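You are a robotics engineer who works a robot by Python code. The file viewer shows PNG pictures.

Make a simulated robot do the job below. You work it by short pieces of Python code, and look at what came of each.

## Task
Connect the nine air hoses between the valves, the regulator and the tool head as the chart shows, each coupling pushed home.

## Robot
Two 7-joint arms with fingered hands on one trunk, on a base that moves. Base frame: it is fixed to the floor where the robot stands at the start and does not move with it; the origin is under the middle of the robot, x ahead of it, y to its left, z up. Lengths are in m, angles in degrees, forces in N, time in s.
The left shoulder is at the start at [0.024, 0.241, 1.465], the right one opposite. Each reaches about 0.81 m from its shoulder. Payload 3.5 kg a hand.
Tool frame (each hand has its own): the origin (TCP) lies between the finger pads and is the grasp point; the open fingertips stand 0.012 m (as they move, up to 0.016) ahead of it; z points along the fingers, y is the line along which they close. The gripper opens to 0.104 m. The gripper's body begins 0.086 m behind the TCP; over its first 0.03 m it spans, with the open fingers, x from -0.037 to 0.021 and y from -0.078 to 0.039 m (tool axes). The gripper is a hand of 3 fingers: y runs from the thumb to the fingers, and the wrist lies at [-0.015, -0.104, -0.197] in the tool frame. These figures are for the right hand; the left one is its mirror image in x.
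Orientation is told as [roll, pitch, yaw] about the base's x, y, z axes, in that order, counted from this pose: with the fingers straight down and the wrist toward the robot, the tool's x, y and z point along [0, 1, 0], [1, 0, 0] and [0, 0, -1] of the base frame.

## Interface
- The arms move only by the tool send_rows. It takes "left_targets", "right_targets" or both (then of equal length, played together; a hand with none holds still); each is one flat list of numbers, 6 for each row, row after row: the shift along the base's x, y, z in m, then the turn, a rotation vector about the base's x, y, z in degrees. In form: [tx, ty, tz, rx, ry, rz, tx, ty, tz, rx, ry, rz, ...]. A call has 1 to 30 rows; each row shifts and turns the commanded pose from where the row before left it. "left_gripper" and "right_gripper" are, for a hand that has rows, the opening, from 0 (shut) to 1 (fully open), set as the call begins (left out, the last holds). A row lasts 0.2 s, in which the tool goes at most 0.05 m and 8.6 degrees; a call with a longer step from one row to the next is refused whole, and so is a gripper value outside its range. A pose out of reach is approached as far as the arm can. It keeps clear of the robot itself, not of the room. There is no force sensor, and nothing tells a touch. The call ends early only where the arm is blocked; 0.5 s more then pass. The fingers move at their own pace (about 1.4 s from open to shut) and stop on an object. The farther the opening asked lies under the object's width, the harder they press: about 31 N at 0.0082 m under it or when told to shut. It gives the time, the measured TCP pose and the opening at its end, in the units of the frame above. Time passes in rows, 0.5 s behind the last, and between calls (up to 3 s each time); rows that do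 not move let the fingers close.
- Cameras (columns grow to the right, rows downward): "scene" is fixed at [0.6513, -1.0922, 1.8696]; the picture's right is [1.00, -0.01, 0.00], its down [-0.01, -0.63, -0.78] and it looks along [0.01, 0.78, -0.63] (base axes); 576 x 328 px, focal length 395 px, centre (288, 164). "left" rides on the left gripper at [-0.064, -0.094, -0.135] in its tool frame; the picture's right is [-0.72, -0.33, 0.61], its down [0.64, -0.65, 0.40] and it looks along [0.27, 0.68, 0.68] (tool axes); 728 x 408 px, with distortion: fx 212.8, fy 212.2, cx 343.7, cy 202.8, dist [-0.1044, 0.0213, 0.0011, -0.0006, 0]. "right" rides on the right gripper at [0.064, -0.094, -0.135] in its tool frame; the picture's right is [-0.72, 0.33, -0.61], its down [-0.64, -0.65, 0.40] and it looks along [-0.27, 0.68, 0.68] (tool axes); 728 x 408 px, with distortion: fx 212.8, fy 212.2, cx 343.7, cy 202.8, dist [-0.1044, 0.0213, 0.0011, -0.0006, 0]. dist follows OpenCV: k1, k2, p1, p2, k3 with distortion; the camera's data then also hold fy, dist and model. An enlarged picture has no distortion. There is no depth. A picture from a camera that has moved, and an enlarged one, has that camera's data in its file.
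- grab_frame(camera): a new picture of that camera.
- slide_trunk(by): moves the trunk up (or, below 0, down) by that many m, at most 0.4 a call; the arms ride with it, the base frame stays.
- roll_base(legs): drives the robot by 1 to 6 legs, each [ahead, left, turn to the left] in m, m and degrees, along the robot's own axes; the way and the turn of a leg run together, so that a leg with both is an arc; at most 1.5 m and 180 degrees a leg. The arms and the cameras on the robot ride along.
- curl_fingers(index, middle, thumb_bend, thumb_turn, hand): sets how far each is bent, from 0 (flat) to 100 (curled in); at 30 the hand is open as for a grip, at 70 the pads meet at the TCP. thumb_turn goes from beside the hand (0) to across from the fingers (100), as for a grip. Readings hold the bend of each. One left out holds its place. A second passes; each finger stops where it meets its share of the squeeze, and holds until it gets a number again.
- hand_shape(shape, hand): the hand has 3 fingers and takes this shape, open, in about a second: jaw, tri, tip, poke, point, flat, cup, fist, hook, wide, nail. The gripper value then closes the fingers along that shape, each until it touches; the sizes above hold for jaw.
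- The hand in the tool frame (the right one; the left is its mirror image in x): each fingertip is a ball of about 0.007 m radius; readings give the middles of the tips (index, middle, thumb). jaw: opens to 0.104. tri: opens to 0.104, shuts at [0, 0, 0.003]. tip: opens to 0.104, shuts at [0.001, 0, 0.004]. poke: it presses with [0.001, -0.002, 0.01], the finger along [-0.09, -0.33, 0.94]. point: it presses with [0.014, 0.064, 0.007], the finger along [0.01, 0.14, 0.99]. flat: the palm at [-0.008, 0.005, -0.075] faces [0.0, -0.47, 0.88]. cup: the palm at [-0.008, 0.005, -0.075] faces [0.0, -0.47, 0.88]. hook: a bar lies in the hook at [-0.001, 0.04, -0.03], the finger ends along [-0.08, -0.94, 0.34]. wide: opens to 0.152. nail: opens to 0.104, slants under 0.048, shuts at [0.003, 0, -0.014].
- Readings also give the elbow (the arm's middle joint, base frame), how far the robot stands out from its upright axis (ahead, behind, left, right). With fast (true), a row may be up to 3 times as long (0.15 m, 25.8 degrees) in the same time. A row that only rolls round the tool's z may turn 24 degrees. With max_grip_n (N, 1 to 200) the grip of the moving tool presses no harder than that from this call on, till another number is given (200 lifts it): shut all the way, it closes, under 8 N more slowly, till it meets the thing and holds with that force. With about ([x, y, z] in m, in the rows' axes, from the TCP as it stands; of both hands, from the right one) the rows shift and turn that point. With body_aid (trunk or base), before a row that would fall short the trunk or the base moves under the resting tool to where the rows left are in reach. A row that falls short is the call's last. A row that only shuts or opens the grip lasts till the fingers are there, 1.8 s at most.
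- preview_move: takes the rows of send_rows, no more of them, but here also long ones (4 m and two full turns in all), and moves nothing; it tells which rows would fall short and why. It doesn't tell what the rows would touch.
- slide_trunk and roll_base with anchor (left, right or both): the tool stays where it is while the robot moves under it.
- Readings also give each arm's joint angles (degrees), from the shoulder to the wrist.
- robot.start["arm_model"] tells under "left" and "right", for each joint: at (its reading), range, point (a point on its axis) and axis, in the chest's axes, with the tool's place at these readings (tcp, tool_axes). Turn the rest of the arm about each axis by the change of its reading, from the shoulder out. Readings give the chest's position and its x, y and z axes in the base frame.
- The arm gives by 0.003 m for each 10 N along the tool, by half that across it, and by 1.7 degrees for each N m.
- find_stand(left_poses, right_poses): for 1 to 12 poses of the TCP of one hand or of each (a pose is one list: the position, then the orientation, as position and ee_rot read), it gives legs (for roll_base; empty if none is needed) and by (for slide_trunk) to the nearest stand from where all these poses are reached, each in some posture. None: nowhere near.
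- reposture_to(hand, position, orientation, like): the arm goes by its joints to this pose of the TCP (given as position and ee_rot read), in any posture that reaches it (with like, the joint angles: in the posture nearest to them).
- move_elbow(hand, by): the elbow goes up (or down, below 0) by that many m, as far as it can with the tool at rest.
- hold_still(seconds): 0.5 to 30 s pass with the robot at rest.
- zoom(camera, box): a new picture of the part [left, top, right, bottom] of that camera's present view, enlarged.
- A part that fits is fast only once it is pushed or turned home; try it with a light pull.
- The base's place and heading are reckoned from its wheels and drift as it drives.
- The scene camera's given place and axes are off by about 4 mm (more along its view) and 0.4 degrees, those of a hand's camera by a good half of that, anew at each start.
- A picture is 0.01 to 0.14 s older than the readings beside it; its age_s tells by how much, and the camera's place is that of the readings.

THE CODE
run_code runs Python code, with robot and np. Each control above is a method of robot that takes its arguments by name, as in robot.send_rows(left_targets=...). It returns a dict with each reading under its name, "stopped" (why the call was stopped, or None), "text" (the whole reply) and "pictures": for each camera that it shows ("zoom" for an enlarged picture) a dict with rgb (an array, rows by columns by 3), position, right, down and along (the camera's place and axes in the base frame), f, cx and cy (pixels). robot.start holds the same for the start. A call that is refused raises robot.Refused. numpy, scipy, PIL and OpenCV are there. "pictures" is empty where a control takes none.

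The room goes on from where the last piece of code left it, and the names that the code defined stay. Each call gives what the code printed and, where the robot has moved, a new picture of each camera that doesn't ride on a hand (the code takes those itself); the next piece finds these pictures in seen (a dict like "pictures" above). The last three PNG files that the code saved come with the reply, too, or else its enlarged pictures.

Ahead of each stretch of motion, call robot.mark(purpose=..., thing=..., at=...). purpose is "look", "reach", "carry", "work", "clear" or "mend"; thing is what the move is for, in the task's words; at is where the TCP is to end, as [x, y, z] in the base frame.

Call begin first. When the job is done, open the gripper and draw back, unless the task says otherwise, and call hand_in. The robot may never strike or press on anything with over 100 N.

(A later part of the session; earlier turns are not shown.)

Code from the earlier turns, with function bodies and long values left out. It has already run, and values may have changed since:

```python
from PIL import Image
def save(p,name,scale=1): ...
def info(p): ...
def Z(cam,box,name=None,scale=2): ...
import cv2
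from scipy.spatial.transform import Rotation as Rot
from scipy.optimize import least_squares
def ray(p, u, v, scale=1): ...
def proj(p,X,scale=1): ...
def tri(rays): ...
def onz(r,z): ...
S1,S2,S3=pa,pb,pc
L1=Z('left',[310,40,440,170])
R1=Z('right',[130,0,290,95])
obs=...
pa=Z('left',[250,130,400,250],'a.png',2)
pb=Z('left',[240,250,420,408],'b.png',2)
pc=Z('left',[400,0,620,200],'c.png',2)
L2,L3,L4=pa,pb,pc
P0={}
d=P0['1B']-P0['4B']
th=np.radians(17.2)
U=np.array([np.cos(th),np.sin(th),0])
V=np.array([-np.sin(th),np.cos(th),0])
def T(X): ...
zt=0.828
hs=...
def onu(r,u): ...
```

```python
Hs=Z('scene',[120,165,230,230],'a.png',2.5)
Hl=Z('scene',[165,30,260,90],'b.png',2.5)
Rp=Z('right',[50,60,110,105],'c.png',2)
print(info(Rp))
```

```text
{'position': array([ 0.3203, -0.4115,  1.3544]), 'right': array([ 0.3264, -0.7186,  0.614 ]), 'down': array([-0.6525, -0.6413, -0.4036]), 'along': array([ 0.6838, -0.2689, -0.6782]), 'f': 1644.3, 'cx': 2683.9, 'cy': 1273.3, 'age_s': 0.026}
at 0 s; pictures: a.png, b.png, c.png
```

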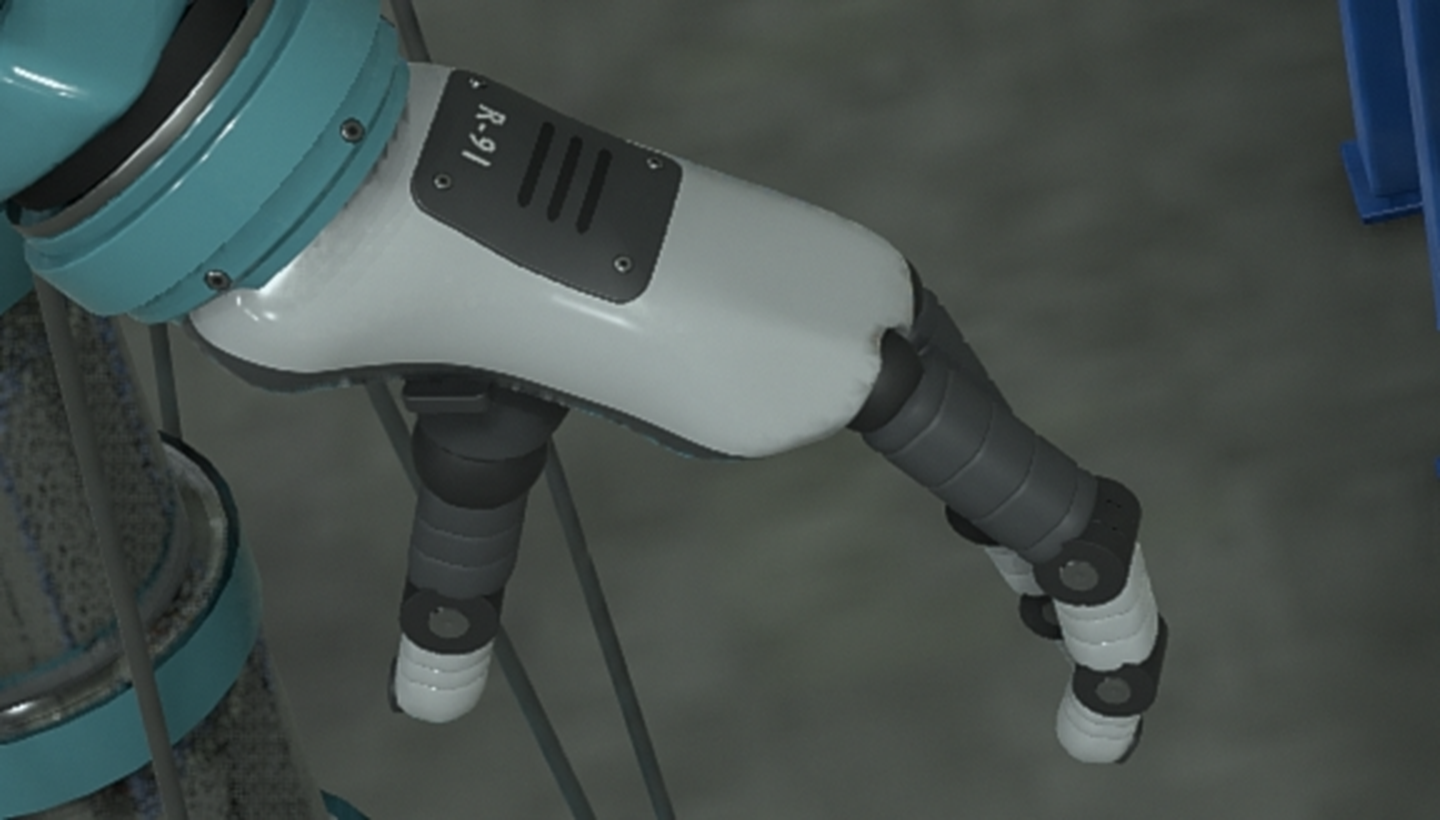

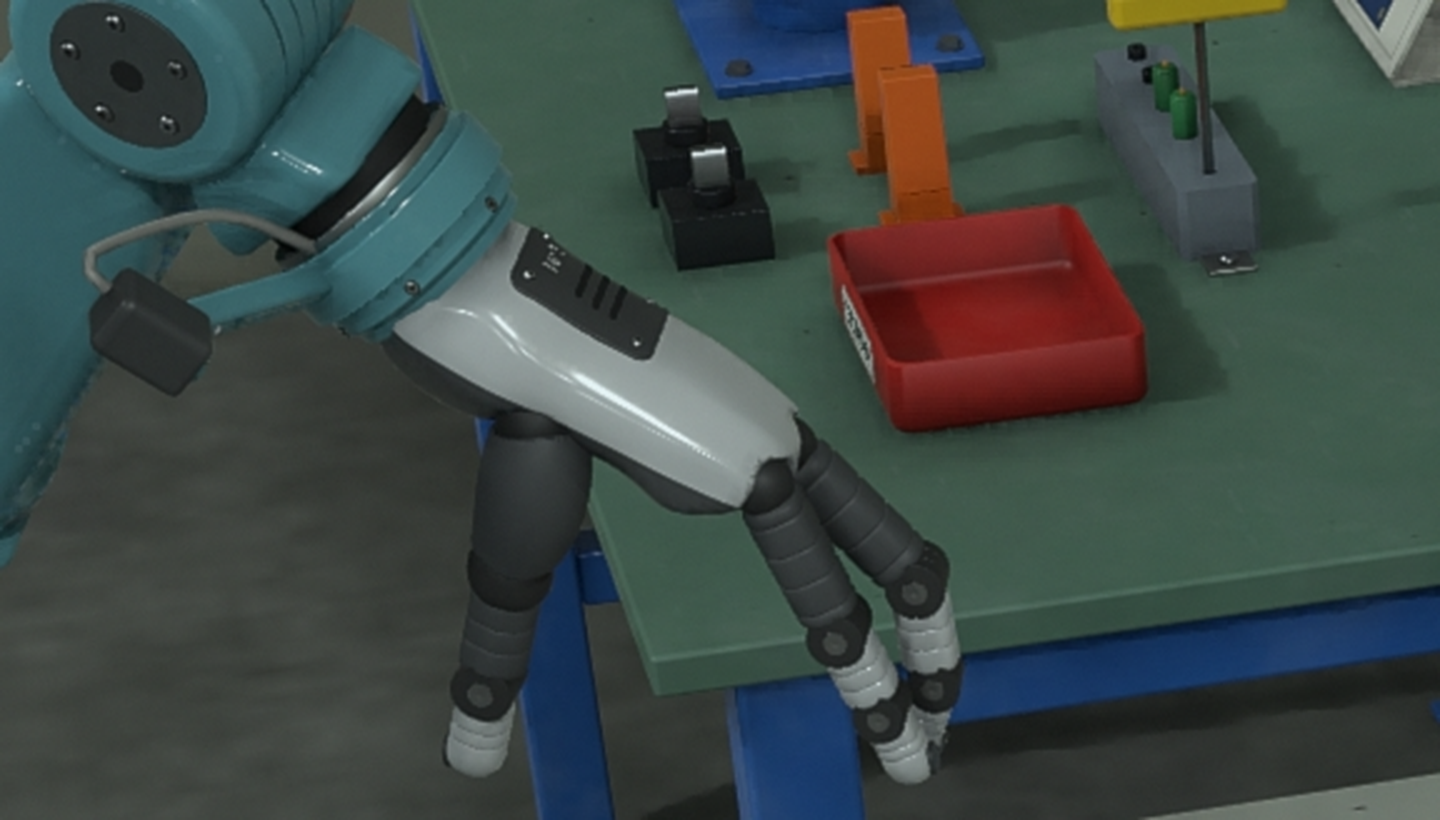

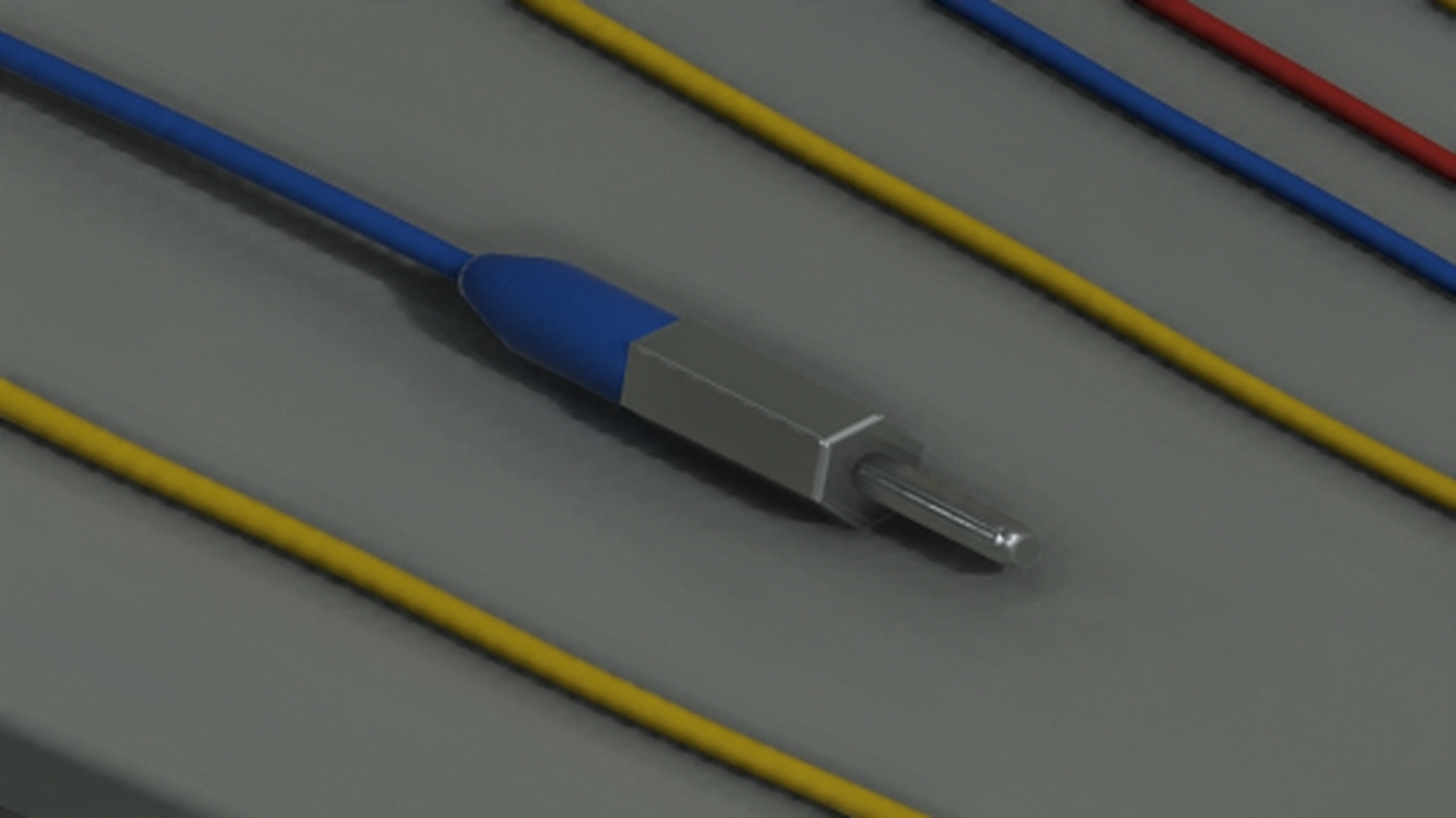

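```python
for n,px,z in [('tip',(1025,550),.828),('hexfront',(868,470),.828),('bootend',(463,277),.828),('topback1',(630,343),.835),('topback2',(680,320),.835),('topfront1',(823,443),.835),('topfront2',(880,415),.835),('sidef',(815,498),.828),('sideb',(621,402),.828),('sidef2',(925,440),.828),('bot',(858,528),.821)]:
    print(n,T(onz(ray(Rp,*px,2),z)))
dist=np.linalg.norm(onz(ray(Rp,868,470,2),.828)-Rp['position']); print(dist)
def wid(a,b):
    r1=ray(Rp,*a,2)[1];r2=ray(Rp,*b,2)[1]; return np.linalg.norm(r1-r2)*dist
print('tip dia',wid((957,495),(940,533)),'hose',wid((306,165),(293,195)))
am=robot.start['arm_model']
def Rmat(rpy):
    R0=np.array([[0,1,0],[1,0,0],[0,0,-1.]]).T
    return Rot.from_euler('xyz',rpy,degrees=True).as_matrix()@R0
R0=np.array([[0,1,0],[1,0,0],[0,0,-1.]]).T
def rpy(R): return Rot.from_matrix(R@R0.T).as_euler('xyz',degrees=True)
def fk(side,q):
    m=am[side]; R=np.eye(3); t=np.zeros(3); pts=[]
    for i in range(7):
        p=np.array(m['point'][i]); a=np.array(m['axis'][i]); a=a/np.linalg.norm(a)
        pts.append(R@p+t)
        Ri=Rot.from_rotvec(a*np.radians(q[i]-m['at'][i])).as_matrix()
        t=R@(p-Ri@p)+t; R=R@Ri
    return R@np.array(m['tcp'])+t, R@np.array(m['tool_axes']).T, np.array(pts)
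p,R,pts=fk('right',am['right']['at']); print(p,R,pts)
print([ (R.T@(x-p)).round(3) for x in pts])
p,R,pts=fk('right',[0,0,0,0,0,0,0]); print(p,R,pts)
```

```text
tip [ 0.5805 -0.1367  0.828 ]
hexfront [ 0.5806 -0.1222  0.828 ]
bootend [ 0.5792 -0.0882  0.828 ]
topback1 [ 0.5763 -0.1059  0.835 ]
topback2 [ 0.583  -0.1059  0.835 ]
topfront1 [ 0.5759 -0.1228  0.835 ]
topfront2 [ 0.5839 -0.1228  0.835 ]
sidef [ 0.573  -0.1223  0.828 ]
sideb [ 0.5729 -0.1056  0.828 ]
sidef2 [ 0.589  -0.1222  0.828 ]
bot [ 0.5769 -0.1221  0.821 ]
0.7535254928575688
tip dia 0.005341536195418343 hose 0.0037953463389966678
[ 0.4139 -0.4764 -0.242 ] [[-0.0001  0.9999  0.0102]
 [ 1.      0.0001  0.0003]
 [ 0.0003  0.0102 -0.9999]] [[ 0.02   -0.1735  0.    ]
 [ 0.02   -0.2405  0.    ]
 [ 0.0301 -0.3032 -0.0645]
 [ 0.0785 -0.4575 -0.2032]
 [ 0.1593 -0.483  -0.1634]
 [ 0.3075 -0.4916 -0.0458]
 [ 0.341  -0.4915 -0.0894]]
[array([ 0.303, -0.391, -0.246]), array([ 0.236, -0.391, -0.246]), array([ 0.173, -0.382, -0.181]), array([ 0.019, -0.335, -0.042]), array([-0.007, -0.254, -0.081]), array([-0.015, -0.104, -0.197]), array([-0.015, -0.071, -0.153])]
[-0.0154 -0.2254 -0.8005] [[ 0.      0.7986 -0.6018]
 [ 1.      0.      0.0001]
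 [ 0.0001 -0.6018 -0.7986]] [[ 0.02   -0.1735  0.    ]
 [ 0.02   -0.2405  0.    ]
 [ 0.02   -0.2406 -0.0905]
 [ 0.0487 -0.2405 -0.3016]
 [ 0.02   -0.2405 -0.3907]
 [ 0.02   -0.2406 -0.5801]
 [ 0.0199 -0.2405 -0.6351]]
at 0 s; pictures: none, as the robot has not moved
```

```python
UP=np.array([0,0,1.])
def W(t): return t[0]*U+t[1]*V+t[2]*UP
def Rtool(side,a,tilt,roll=0):
    a=np.array(a,float); a/=np.linalg.norm(a)
    l=np.cross(UP,a); l/=np.linalg.norm(l); dn=np.cross(l,a); dn=dn if dn[2]<0 else -dn
    y=l if side=='right' else -l
    t=np.radians(tilt); z=dn*np.cos(t)+a*np.sin(t); x=np.cross(y,z)
    R=np.stack([x,y,z],1)
    return Rot.from_rotvec(a*np.radians(roll)).as_matrix()@R
ports={'AIR':(.411,.913),'P':(.256,.913),'1A':(.205,.914),'2A':(.160,.914),'3A':(.116,.914),'4A':(.071,.914),'1B':(.205,.859),'2B':(.160,.859),'3B':(.116,.859),'4B':(.071,.859),
'GRIP_OUT':(-.079,.937),'GRIP_IN':(-.168,.937),'SWIVEL_OUT':(-.248,.937),'SWIVEL_IN':(-.338,.937),'CLAMP_OUT':(-.079,.859),'CLAMP_IN':(-.168,.859),'LIFT_OUT':(-.248,.859),'LIFT_IN':(-.338,.859)}
Lpl={'Y1':(.539,.158),'B1':(.573,.588),'Y2':(.627,.46),'B2':(.663,.082),'R':(.681,0.0),'Y3':(.71,.119),'Y4':(.795,.084),'B3':(.808,.434),'B4':(.895,.531)}
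Rpl={'Y1':(.537,-.549),'B1':(.58,-.111),'Y2':(.625,-.248),'B2':(.66,-.63),'R':(.679,-.394),'Y3':(.707,-.59),'Y4':(.79,-.622),'B3':(.83,-.275),'B4':(.762,-.163)}
def pose6(p,R): return [float(x) for x in list(p)+list(rpy(R))]
for tilt in (20,35):
    lp=[pose6(W((.886,ports[k][0],ports[k][1])),Rtool('left',U,tilt)) for k in ('1B','4B','1A','4A')]+[pose6(W((*Lpl[k],.83)),Rtool('left',V,tilt)) for k in ('Y1','B1','Y2','B2','Y3','Y4','B3','B4')]
    rp=[pose6(W((.886,ports[k][0],ports[k][1])),Rtool('right',U,tilt)) for k in ('CLAMP_OUT','LIFT_IN','GRIP_OUT','SWIVEL_IN')]+[pose6(W((*Rpl[k],.83)),Rtool('right',-V,tilt)) for k in ('Y1','B1','Y2','B2','Y3','Y4','B3','B4')]
    print(tilt,robot.find_stand(left_poses=lp,right_poses=rp)['text'])
    print(tilt,robot.find_stand(left_poses=lp[:4],right_poses=rp[:4])['text'])
Z('scene',[0,60,260,328],'a.png',2.5)
```

```text
20 legs: None
by: None
20 legs: [[0.3, 0.0, 0.0], [0.0, 0.0, 15.0]]
by: -0.4
35 legs: None
by: None
35 legs: [[0.375, 0.075, 0.0]]
by: -0.3
at 0 s; pictures: scene, a.png
```

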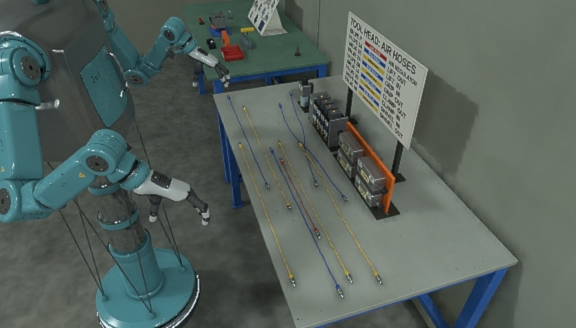

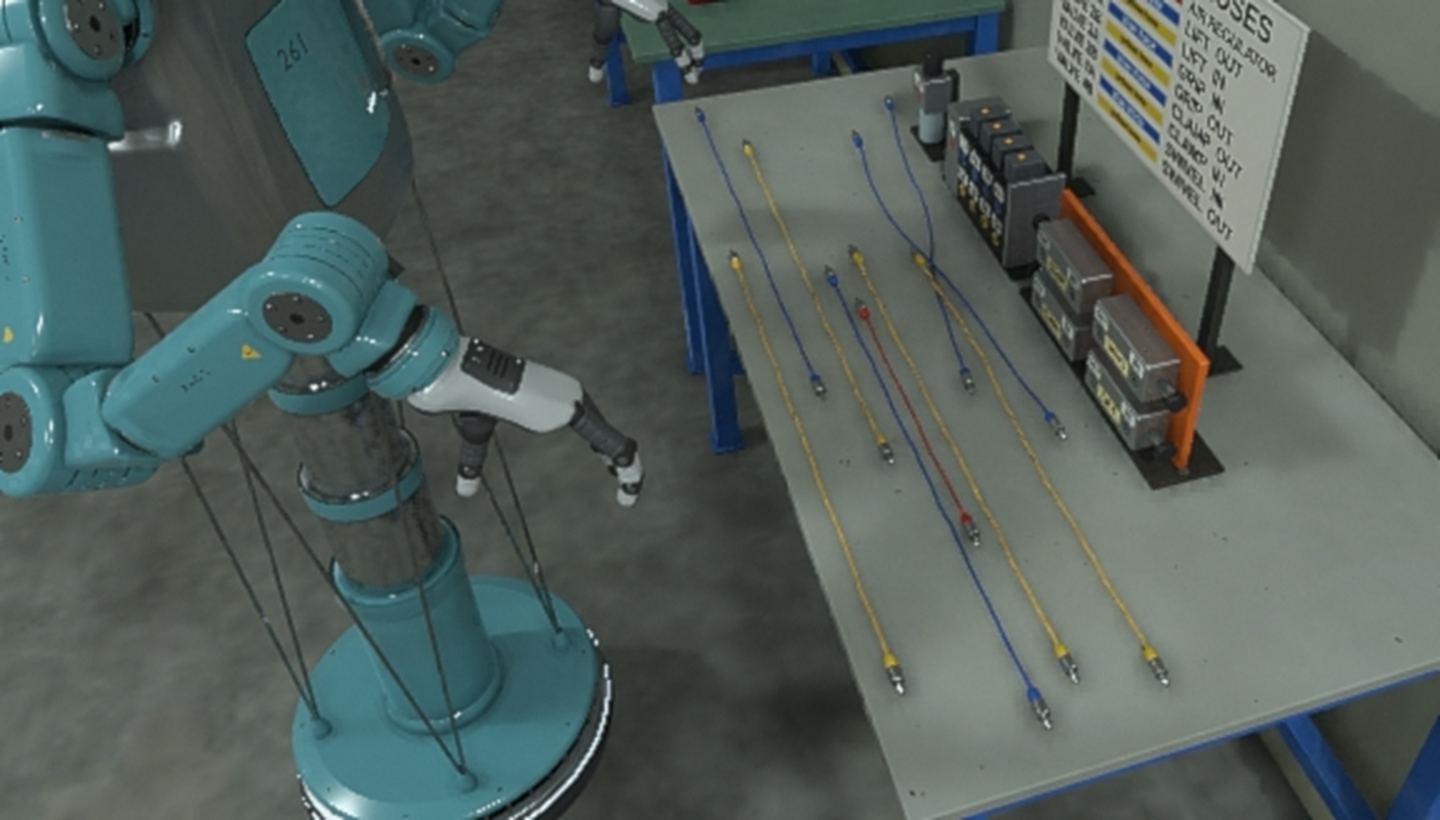

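```python
import time
def _prep(side):
    m=am[side]; A=np.array(m['axis'],float); A/=np.linalg.norm(A,axis=1)[:,None]
    return np.array(m['point'],float),A,np.array(m['at'],float),np.array(m['tcp']),np.array(m['tool_axes']).T,np.array(m['range'],float)
AM={s:_prep(s) for s in('left','right')}
def rod(a,t):
    K=np.array([[0,-a[2],a[1]],[a[2],0,-a[0]],[-a[1],a[0],0]]); return np.eye(3)+np.sin(t)*K+(1-np.cos(t))*K@K
def fkj(side,q):
    P,A,q0,tcp,Rt,rg=AM[side]; R=np.eye(3);t=np.zeros(3);pts=[];ax=[]
    for i in range(7):
        pts.append(R@P[i]+t);ax.append(R@A[i])
        Ri=rod(A[i],np.radians(q[i]-q0[i])); t=R@(P[i]-Ri@P[i])+t;R=R@Ri
    p=R@tcp+t; pts=np.array(pts);ax=np.array(ax)
    J=np.vstack([np.cross(ax,p-pts).T,ax.T]); return p,R@Rt,J,pts
def ik(side,p,R,q,n=60):
    rg=AM[side][5]; q=np.array(q,float); mid=rg.mean(1); half=(rg[:,1]-rg[:,0])/2
    w=np.array([1,1,1,.25,.25,.25])
    for it in range(n):
        pp,RR,J,pts=fkj(side,q)
        e=np.r_[p-pp,Rot.from_matrix(R@RR.T).as_rotvec()]*w; J=J*w[:,None]
        Ji=J.T@np.linalg.inv(J@J.T+1e-4*np.eye(6))
        g=-((q-mid)/half)**5*0.15 if it<n-10 else 0*q
        dq=Ji@e+(np.eye(7)-Ji@J)@g; dq=np.degrees(dq); dq*=min(1,15/np.abs(dq).max())
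        q=np.clip(q+dq,rg[:,0]+2,rg[:,1]-2)
    pp,RR,J,pts=fkj(side,q)
    return q,np.linalg.norm(np.r_[p-pp,Rot.from_matrix(R@RR.T).as_rotvec()]*w),pts
RzT=np.stack([U,V,UP],1)
def chk(side,pT,R,stand,seeds=None):
    c=W(stand); p=RzT.T@(W(pT)-c); Rr=RzT.T@R
    best=None
    for s in seeds or [am[side]['at'],am['right']['at'] if side=='right' else [9,44,-23,109,-48,-91,3]]:
        q,e,pts=ik(side,p,Rr,s)
        if best is None or e<best[1]-1e-4: best=(q,e,pts[3]+np.array(stand))
        if e<1e-3: break
    return best
def table(stand,tilt):
    print('stand',stand,'tilt',tilt)
    for side,items in(('left',[(k,(.886,*ports[k]),U) for k in('AIR','1B','4B','4A')]+[(k,(*Lpl[k],.83),V) for k in Lpl]),('right',[(k,(.886,*ports[k]),U) for k in('P','CLAMP_OUT','LIFT_IN','GRIP_OUT','SWIVEL_IN')]+[(k,(*Rpl[k],.83),-V) for k in Rpl])):
        for k,pT,a in items:
            q,e,el=chk(side,pT,Rtool(side,a,tilt),stand)
            print('  ',side[0],k,'%.3f'%e,q.round(0),el.round(2))
table((.30,-.03,1.25),30)
```

```text
stand (0.3, -0.03, 1.25) tilt 30
   l AIR 0.009 [  69.   32.  -19.    5.   77.  -79. -142.] [0.57 0.36 1.18]
   l 1B 0.000 [  42.   28.  -33.   58.   78.  -60. -102.] [0.52 0.34 1.06]
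   l 4B 0.000 [ 46.  18. -46.  62.  69. -51. -83.] [0.54 0.29 1.06]
   l 4A 0.000 [ 48.  21. -44.  71.  66. -57. -75.] [0.55 0.3  1.07]
   l Y1 0.000 [-26.   8. -38. 129. -52. -85.  21.] [0.21 0.23 0.97]
   l B1 0.000 [-27.  28.  38. 103.  30. -49. -33.] [0.22 0.37 1.01]
   l Y2 0.000 [-24.  32.  13. 116.   4. -59.   1.] [0.24 0.38 1.01]
   l B2 0.000 [  2.  -3. -41. 104. -46. -91.  22.] [0.35 0.17 0.95]
   l R 0.000 [ 13. -11. -51.  87. -43. -96.  33.] [0.41 0.13 0.97]
   l Y3 0.000 [  9.   1. -37. 101. -37. -89.  22.] [0.39 0.2  0.95]
   l Y4 0.000 [ 30.   0. -47.  77. -24. -87.  33.] [0.49 0.19 1.  ]
   l B3 0.000 [ 17.  31. -11.  83.   1. -60.   3.] [0.42 0.36 1.01]
   l B4 0.000 [ 50.  27. -13.  25.  10. -33. -18.] [0.55 0.34 1.1 ]
   r P 0.134 [ 69. -21. -89.  24.  71. -28. -45.] [ 0.57 -0.14  1.15]
   r CLAMP_OUT 0.000 [ 47.  12. -47.  59.  63. -49. -79.] [ 0.55 -0.31  1.06]
   r LIFT_IN 0.000 [  44.   29.  -22.   48.   79.  -67. -114.] [ 0.53 -0.41  1.07]
   r GRIP_OUT 0.000 [ 52.  15. -47.  71.  61. -58. -68.] [ 0.56 -0.33  1.08]
   r SWIVEL_IN 0.000 [  46.   35.  -26.   62.   81.  -72. -101.] [ 0.52 -0.43  1.09]
   r Y1 0.000 [-33.  10.  36. 123.  17. -54. -31.] [ 0.18 -0.34  0.99]
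   r B1 0.000 [-12.  -7. -47. 111. -59. -91.  24.] [ 0.28 -0.21  0.96]
   r Y2 0.000 [-12.   8. -28. 122. -39. -84.  15.] [ 0.28 -0.3   0.95]
   r B2 0.000 [-12.  33.  25.  95.  20. -52. -23.] [ 0.29 -0.44  1.  ]
   r R 0.000 [ -8.  24.  -9. 117. -14. -74.   9.] [ 0.31 -0.39  0.97]
   r Y3 0.000 [ -4.  34.  13.  94.  13. -54. -13.] [ 0.33 -0.45  1.  ]
   r Y4 0.000 [ 17.  37.   1.  68.  16. -48. -17.] [ 0.42 -0.45  1.03]
   r B3 0.000 [ 28.  13. -34.  81. -17. -77.  22.] [ 0.48 -0.32  1.  ]
   r B4 0.000 [ 21.   2. -42.  88. -29. -89.  28.] [ 0.45 -0.26  0.98]
at 0 s; pictures: none, as the robot has not moved
```

```python
robot.mark(purpose='reach',thing='air hoses on the table',at=[0.59,0.40,0.99])
st=robot.roll_base(legs=[[0.305,0.015,17.1]]); print(st['text'])
FR={}
FR['l1']=robot.grab_frame(camera='left')['pictures']['left']; FR['r1']=robot.grab_frame(camera='right')['pictures']['right']
save(FR['l1'],'a.png',2); save(FR['r1'],'b.png',2)
```

```text
time_s: 2.4
left_position: [0.5878, 0.3963, 1.1796]
left_ee_rot: [0.0, 0.0, 17.4]
left_finger_gap: 0.1036
left_shape: jaw
left_bend: [30.0, 30.0, 30.0, 97.0]
left_fingertips: [[-0.0058, 0.0576, 0.0024], [0.0115, 0.0585, 0.0042], [0.0008, -0.0589, 0.0027]]
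left_joint angles: [9.0, 18.3, -7.3, 136.1, 12.7, -104.4, 18.7]
left_elbow: [0.2804, 0.4027, 1.1835]
right_position: [0.8306, -0.2723, 1.2193]
right_ee_rot: [-0.1, 0.2, 17.4]
right_finger_gap: 0.1032
right_shape: jaw
right_bend: [30.0, 30.0, 30.0, 97.0]
right_fingertips: [[0.0054, 0.058, 0.0031], [-0.0107, 0.0588, 0.0044], [0.0006, -0.0595, 0.0022]]
right_joint angles: [8.9, 43.8, 23.3, 108.9, 48.4, -90.8, -2.6]
right_elbow: [0.5039, -0.3574, 1.2595]
trunk travel left (down, up): [-0.559, 0.195]
robot x, y, heading: [0.2905, 0.0562, 17.4]
stands out: [0.492, 0.24, 0.393, 0.545]
chest position: [0.2948, 0.0588, 1.4653]
chest axes: [[0.9541, 0.2993, -0.0114], [-0.2993, 0.9541, -0.0001], [0.0108, 0.0035, 0.9999]]
at 2 s; pictures: scene, a.png, b.png
```

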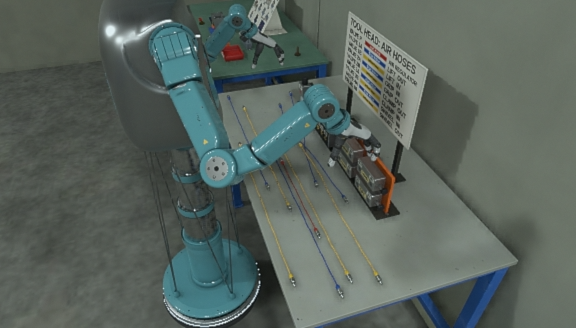

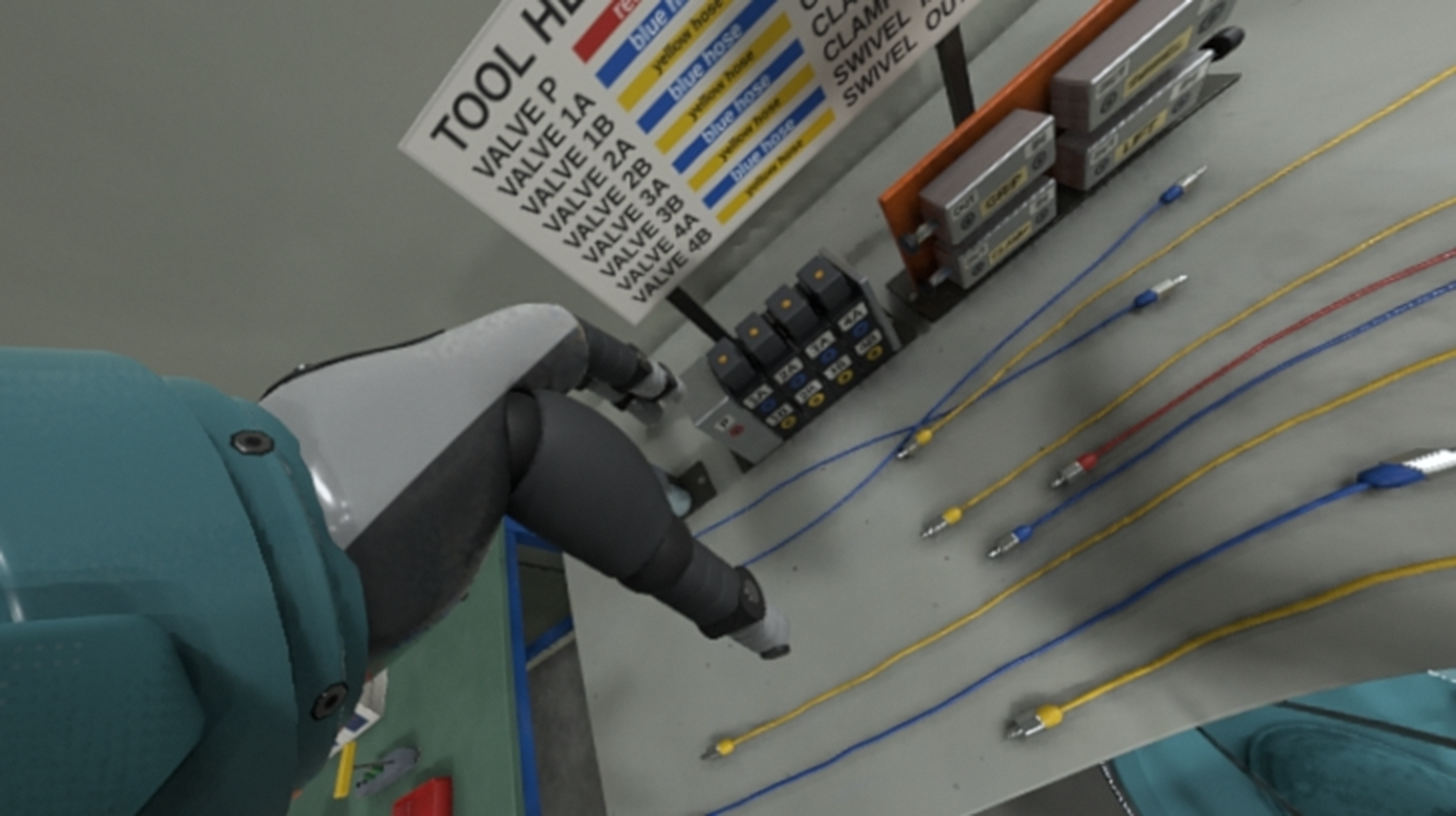

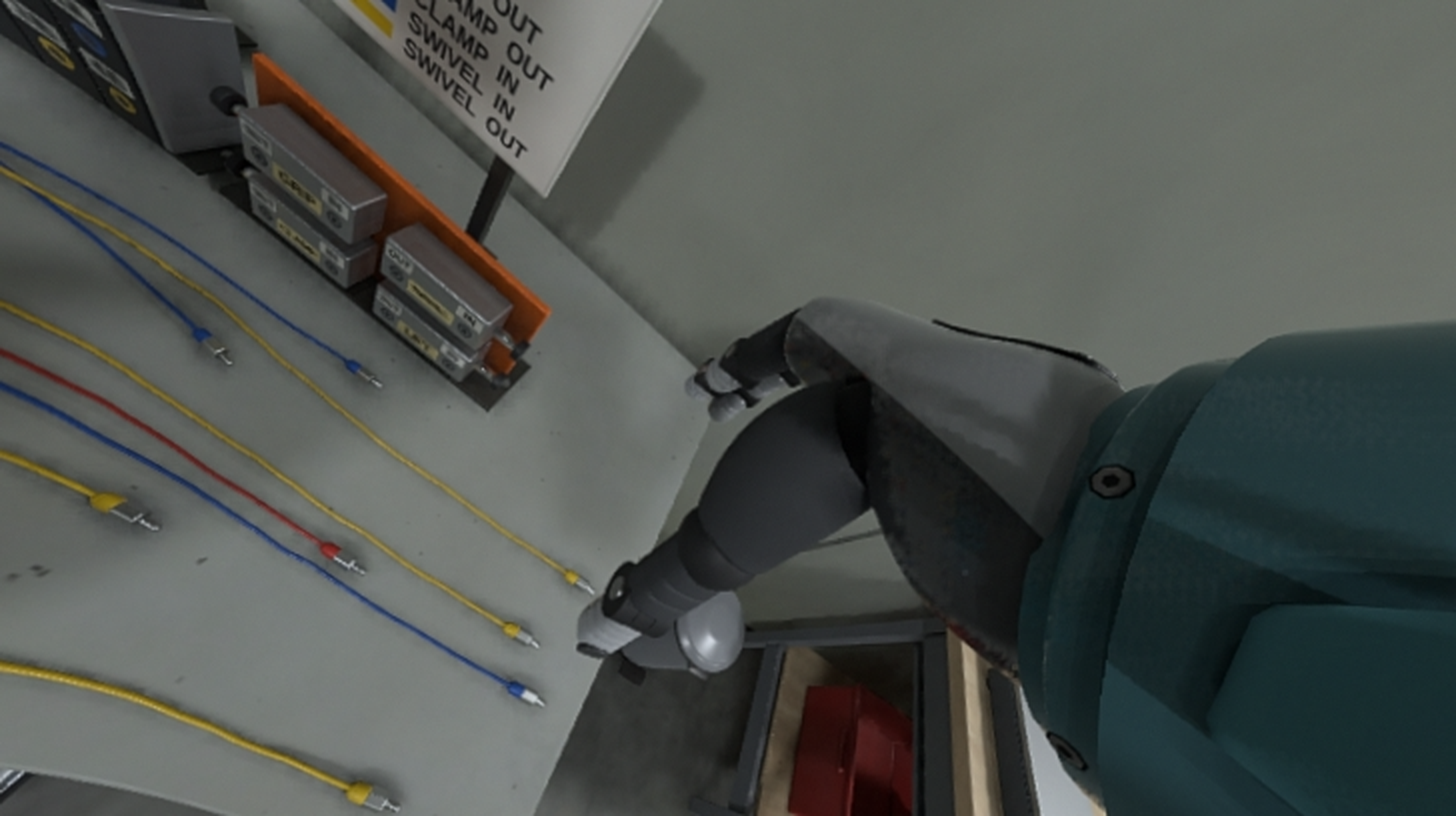

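```python
from PIL import ImageDraw
BASE={}
def base(cam):
    BASE[cam]=robot.grab_frame(camera=cam)['pictures'][cam]; return BASE[cam]
def look(cam,X,zoomf=6,fresh=False):
    b=base(cam) if fresh or cam not in BASE else BASE[cam]
    H,Wd=b['rgb'].shape[:2]
    Xc=np.array(X)-b['position']; z=Xc@b['along']
    if z<=0.01: return None
    if np.hypot(Xc@b['right'],Xc@b['down'])/z>2.6: return None
    u,v=proj(b,X)
    if not(3<u<Wd-3 and 3<v<H-3): return None
    w=Wd/zoomf;h=H/zoomf
    l=np.clip(u-w/2,0,Wd-w);t=np.clip(v-h/2,0,H-h)
    return Z(cam,[l,t,l+w,t+h])
def rect(p,O,ex,ey,half=(0.015,0.015),res=0.0001):
    xs=np.arange(-half[0],half[0]+res/2,res);ys=np.arange(-half[1],half[1]+res/2,res)
    G=O+xs[None,:,None]*ex+ys[:,None,None]*ey
    uv=proj(p,G.reshape(-1,3)).reshape(len(ys),len(xs),2).astype(np.float32)
    return cv2.remap(p['rgb'],uv[...,0],uv[...,1],cv2.INTER_CUBIC)
def sheet(ims,name,cols=5,labels=None):
    h=max(i.shape[0] for i in ims);w=max(i.shape[1] for i in ims); rows=-(-len(ims)//cols)
    S=Image.new('RGB',(w*min(cols,len(ims)),h*rows)); D=ImageDraw.Draw(S)
    for i,im in enumerate(ims):
        S.paste(Image.fromarray(im),((i%cols)*w,(i//cols)*h))
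        if labels: D.text(((i%cols)*w+3,(i//cols)*h+3),str(labels[i]),fill=(0,255,0))
    S.save(name)
PORT={k:W((.897,*v)) for k,v in ports.items()}
shots={}
for cam,nm in(('left','a.png'),('right','b.png')):
    base(cam); ims=[];lb=[]
    for k,X in PORT.items():
        p=look(cam,X)
        if p is None: continue
        shots[cam,k]=p; ims.append(rect(p,X,-V,-UP,(.02,.02),.00015)); lb.append(k)
    sheet(ims,nm,6,lb)
save(shots['left','2B'],'c.png',2); print(info(shots['left','2B']))
```

```text
{'position': array([0.5182, 0.3064, 1.3149]), 'right': array([-0.0969, -0.7847, -0.6122]), 'down': array([-0.8145,  0.4161, -0.4044]), 'along': array([ 0.572 ,  0.4594, -0.6795]), 'f': 1223.5, 'cx': -26.1, 'cy': 220.9, 'age_s': 0.023}
at 2 s; pictures: a.png, b.png, c.png
```

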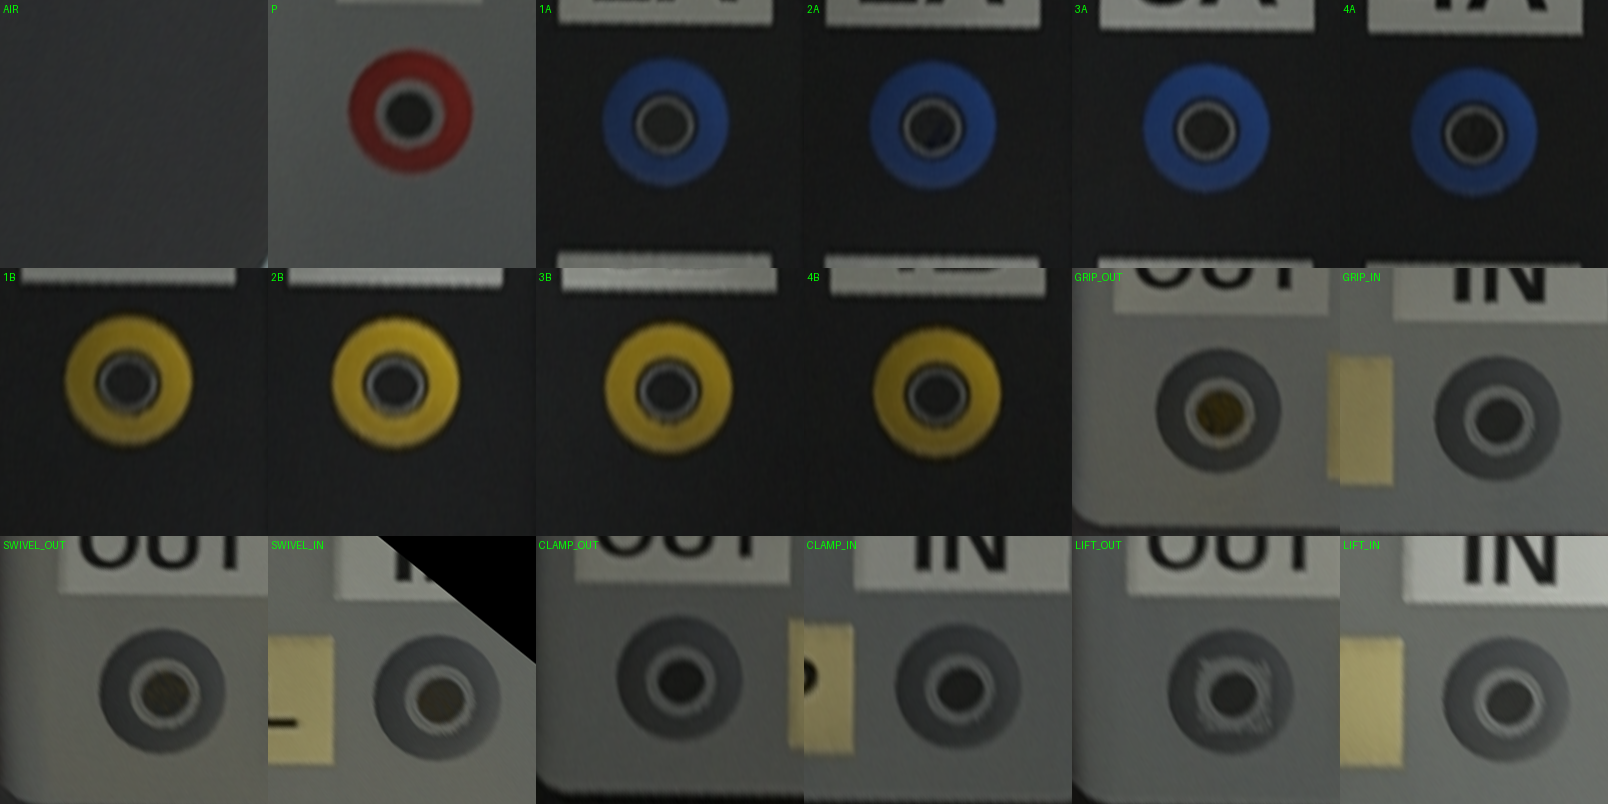

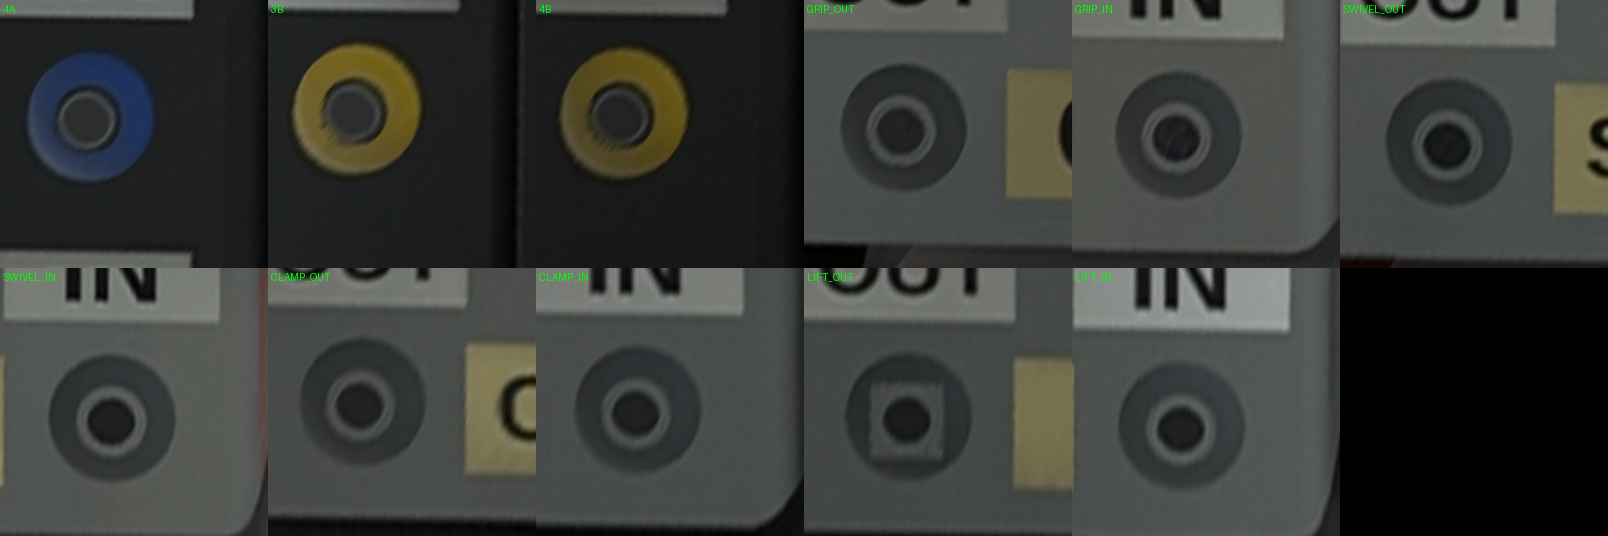

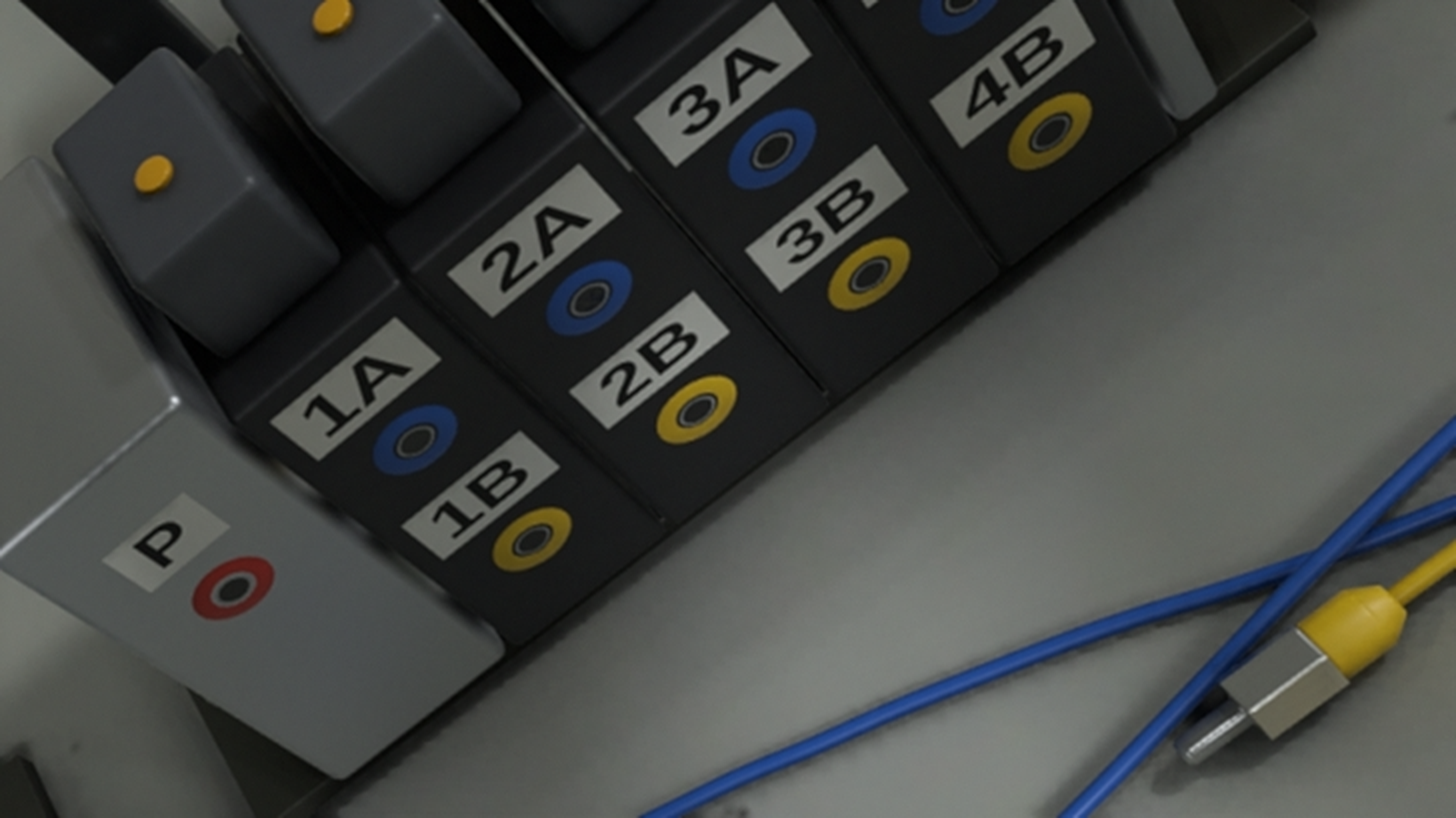

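```python
def fit_port(p,X,search=0.008,res=0.0001,r_out=0.0094):
    # centre of the collar's outer edge, in the panel plane
    half=search+0.012
    im=rect(p,X,-V,-UP,(half,half),res).astype(np.float32); n=im.shape[0]; c0=(n-1)/2
    valid=(im.sum(2)>0).astype(np.float32)
    im=cv2.GaussianBlur(im,(0,0),2.5)
    gx=cv2.Sobel(im,cv2.CV_32F,1,0);gy=cv2.Sobel(im,cv2.CV_32F,0,1)
    mag=np.sqrt((gx**2+gy**2).sum(2)); nm=mag+np.percentile(mag,75)+1e-3
    A=(gx**2).sum(2)/nm**2;B=(gx*gy).sum(2)/nm**2;C=(gy**2).sum(2)/nm**2
    k=int(r_out/res)+6; yy,xx=np.mgrid[-k:k+1,-k:k+1].astype(np.float32); rr=np.hypot(xx,yy)+1e-6
    w=np.exp(-((rr-r_out/res)/2)**2); w/=w.sum(); cx,cy=xx/rr,yy/rr
    S=cv2.filter2D(A-C,-1,w*(cx*cx-cy*cy))+cv2.filter2D(B,-1,4*w*cx*cy)
    m=int(search/res); sub=S[int(c0)-m:int(c0)+m+1,int(c0)-m:int(c0)+m+1]
    iy,ix=np.unravel_index(sub.argmax(),sub.shape); c=np.array([ix-m+int(c0),iy-m+int(c0)],float); score=sub.max()
    ang=np.linspace(0,2*np.pi,72,endpoint=False); rs=np.arange(-8,8.1,.5)+r_out/res
    for it in range(2):
        px=(c[0]+np.cos(ang)[:,None]*rs).astype(np.float32);py=(c[1]+np.sin(ang)[:,None]*rs).astype(np.float32)
        g=cv2.remap(gx,px,py,1)*np.cos(ang)[:,None,None]+cv2.remap(gy,px,py,1)*np.sin(ang)[:,None,None]
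        g=np.sqrt((g**2).sum(2)); r=rs[g.argmax(1)]
        E=np.stack([c[0]+r*np.cos(ang),c[1]+r*np.sin(ang)],1)
        s=least_squares(lambda x:np.hypot(*(E-x[:2]).T)-x[2],[*c,r_out/res],loss='cauchy',f_scale=1.0); c=s.x[:2]
    inl=np.mean(np.abs(s.fun)<2)
    Xc=X+(c[0]-c0)*res*(-V)+(c[1]-c0)*res*(-UP)
    return Xc,float(score),float(inl),s.x[2]*res
OBS=[]   # (shot id, cam, camera pose, port, direction in camera axes)
def camR(p): 
    R=np.stack([p['right'],p['down'],p['along']],1); u_,_,vt=np.linalg.svd(R); return u_@vt
def survey(cam,sid,keys=None,search=0.008,verbose=True):
    b=base(cam); out=[]
    for k in keys or PORT:
        X=PORT[k]
        if abs((b['position']-X)@U)/np.linalg.norm(b['position']-X)<0.2: continue
        p=look(cam,X)
        if p is None: continue
        Xc,sc,inl,r=fit_port(p,X,search)
        ok=sc>0.25 and inl>0.6 and abs(r-.0094)<.0005
        if ok:
            d=camR(p).T@(Xc-p['position']); OBS.append((sid,cam,np.array(p['position']),camR(p),k,d/np.linalg.norm(d)))
        out.append('%s%s %s %.2f %.2f'%('' if ok else '!',k,(T(Xc-X)[1:]*1000).round(1),sc,inl))
    if verbose: print(cam,sid,'; '.join(out))
survey('left','s1');survey('right','s1');survey('scene','sc',search=0.013)
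def topview(cams,u=(0.48,0.96),v=(-0.72,0.68),z=0.823,res=0.001,zf=3):
    us=np.arange(u[1],u[0],-res);vs=np.arange(v[1],v[0],-res)
    G=us[:,None,None]*U+vs[None,:,None]*V+z*UP; outs=[]
    for cam in cams:
        b=base(cam); H,Wd=b['rgb'].shape[:2]; out=np.zeros((len(us),len(vs),3),np.uint8)
        Gf=G.reshape(-1,3); Xc=Gf-b['position']; zz=Xc@b['along']
        good=((zz>0.02)&(np.hypot(Xc@b['right'],Xc@b['down'])<2.5*zz)).reshape(out.shape[:2])
        uvb=proj(b,Gf).reshape(len(us),len(vs),2)
        for i in range(zf+1):
            for j in range(zf+1):
                m=good&(uvb[...,0]>=i*Wd/(zf+1))&(uvb[...,0]<(i+1)*Wd/(zf+1))&(uvb[...,1]>=j*H/(zf+1))&(uvb[...,1]<(j+1)*H/(zf+1))
                if m.sum()<30: continue
                w=Wd/zf;h=H/zf;l=np.clip((i+.5)*Wd/(zf+1)-w/2,0,Wd-w);t=np.clip((j+.5)*H/(zf+1)-h/2,0,H-h)
                p=Z(cam,[l,t,l+w,t+h]); uv=proj(p,Gf).reshape(len(us),len(vs),2).astype(np.float32)
                im=cv2.remap(p['rgb'],uv[...,0],uv[...,1],cv2.INTER_LINEAR); out[m]=im[m]
        I=Image.fromarray(out);D=ImageDraw.Draw(I); step=0.1 if res>0.0005 else 0.02
        for uu in np.arange(np.ceil(u[0]/step)*step,u[1],step): y=(u[1]-uu)/res; D.line([0,y,8,y],fill=(0,255,0)); D.text((10,y-5),'%.2f'%uu,fill=(0,255,0))
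        for vv in np.arange(np.ceil(v[0]/step)*step,v[1],step): x=(v[1]-vv)/res; D.line([x,0,x,8],fill=(0,255,0)); D.text((x-10,10),'%.2f'%vv,fill=(0,255,0))
        outs.append(np.array(I))
    return outs
sheet(topview(['left','right']),'a.png',1)
sheet(topview(['left'],u=(.64,.86),v=(-.06,.22),res=.0002,zf=5),'b.png',1)
```

```text
left s1 !AIR [-8.   5.3] 0.05 0.28; P [-1.3  3.3] 0.86 1.00; 1A [0.6 1.7] 0.68 1.00; 2A [0.8 1.3] 0.68 1.00; 3A [-0.1  0.8] 0.70 1.00; 4A [-0.   0.2] 0.70 1.00; 1B [0.8 3.2] 0.82 1.00; 2B [0.9 2.8] 0.83 1.00; 3B [0.2 2. ] 0.82 1.00; 4B [0.1 1.4] 0.80 1.00; GRIP_OUT [-1.9 -1.4] 0.67 1.00; GRIP_IN [-3.6 -2.5] 0.73 1.00; SWIVEL_OUT [-4.3 -3.3] 0.72 1.00; SWIVEL_IN [-5.3 -4.2] 0.77 1.00; CLAMP_OUT [-1.5 -1.3] 0.52 1.00; CLAMP_IN [-3.1 -2.5] 0.51 1.00; LIFT_OUT [-3.8 -3.3] 0.58 1.00; LIFT_IN [-4.9 -4.5] 0.59 1.00
right s1 4A [6.5 2.5] 0.68 0.93; 3B [6.8 3.7] 0.76 0.85; 4B [7.  3.1] 0.78 0.89; GRIP_OUT [5.1 0.9] 0.71 1.00; GRIP_IN [ 4.1 -0.2] 0.66 1.00; SWIVEL_OUT [ 3.7 -1.3] 0.56 1.00; SWIVEL_IN [ 3.3 -2.5] 0.69 1.00; CLAMP_OUT [ 5.9 -0. ] 0.45 1.00; CLAMP_IN [ 4.8 -1.2] 0.52 1.00; LIFT_OUT [ 4.4 -2.2] 0.48 0.99; LIFT_IN [ 3.6 -3.6] 0.51 1.00
scene sc !AIR [ 1.6 -6.7] 0.18 0.56; !P [13.8 12.9] 0.20 0.38; !1A [ 1.1 -8.6] 0.07 0.31; !2A [7.1 8.2] 0.28 0.33; !3A [-1.   3.4] 0.15 0.33; !4A [-1.8  0.1] 0.11 0.32; !1B [-13.1  -2.6] 0.19 0.46; !2B [ 3.5 -5.7] 0.43 0.51; !3B [ 2.5 -5.7] 0.39 0.56; !4B [ 2.4 -5.6] 0.42 0.56; !GRIP_OUT [-8.2 -1.6] 0.14 0.35; GRIP_IN [-0.5 -5.7] 0.35 0.76; SWIVEL_OUT [-0.6 -5.5] 0.26 0.81; SWIVEL_IN [-0.8 -5.2] 0.39 0.86; !CLAMP_OUT [ 0.5 -6. ] 0.30 0.60; CLAMP_IN [-0.8 -5.8] 0.31 0.68; LIFT_OUT [-0.8 -5.6] 0.25 0.85; LIFT_IN [-1.1 -5.3] 0.31 0.86
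at 2 s; pictures: a.png, b.png
```

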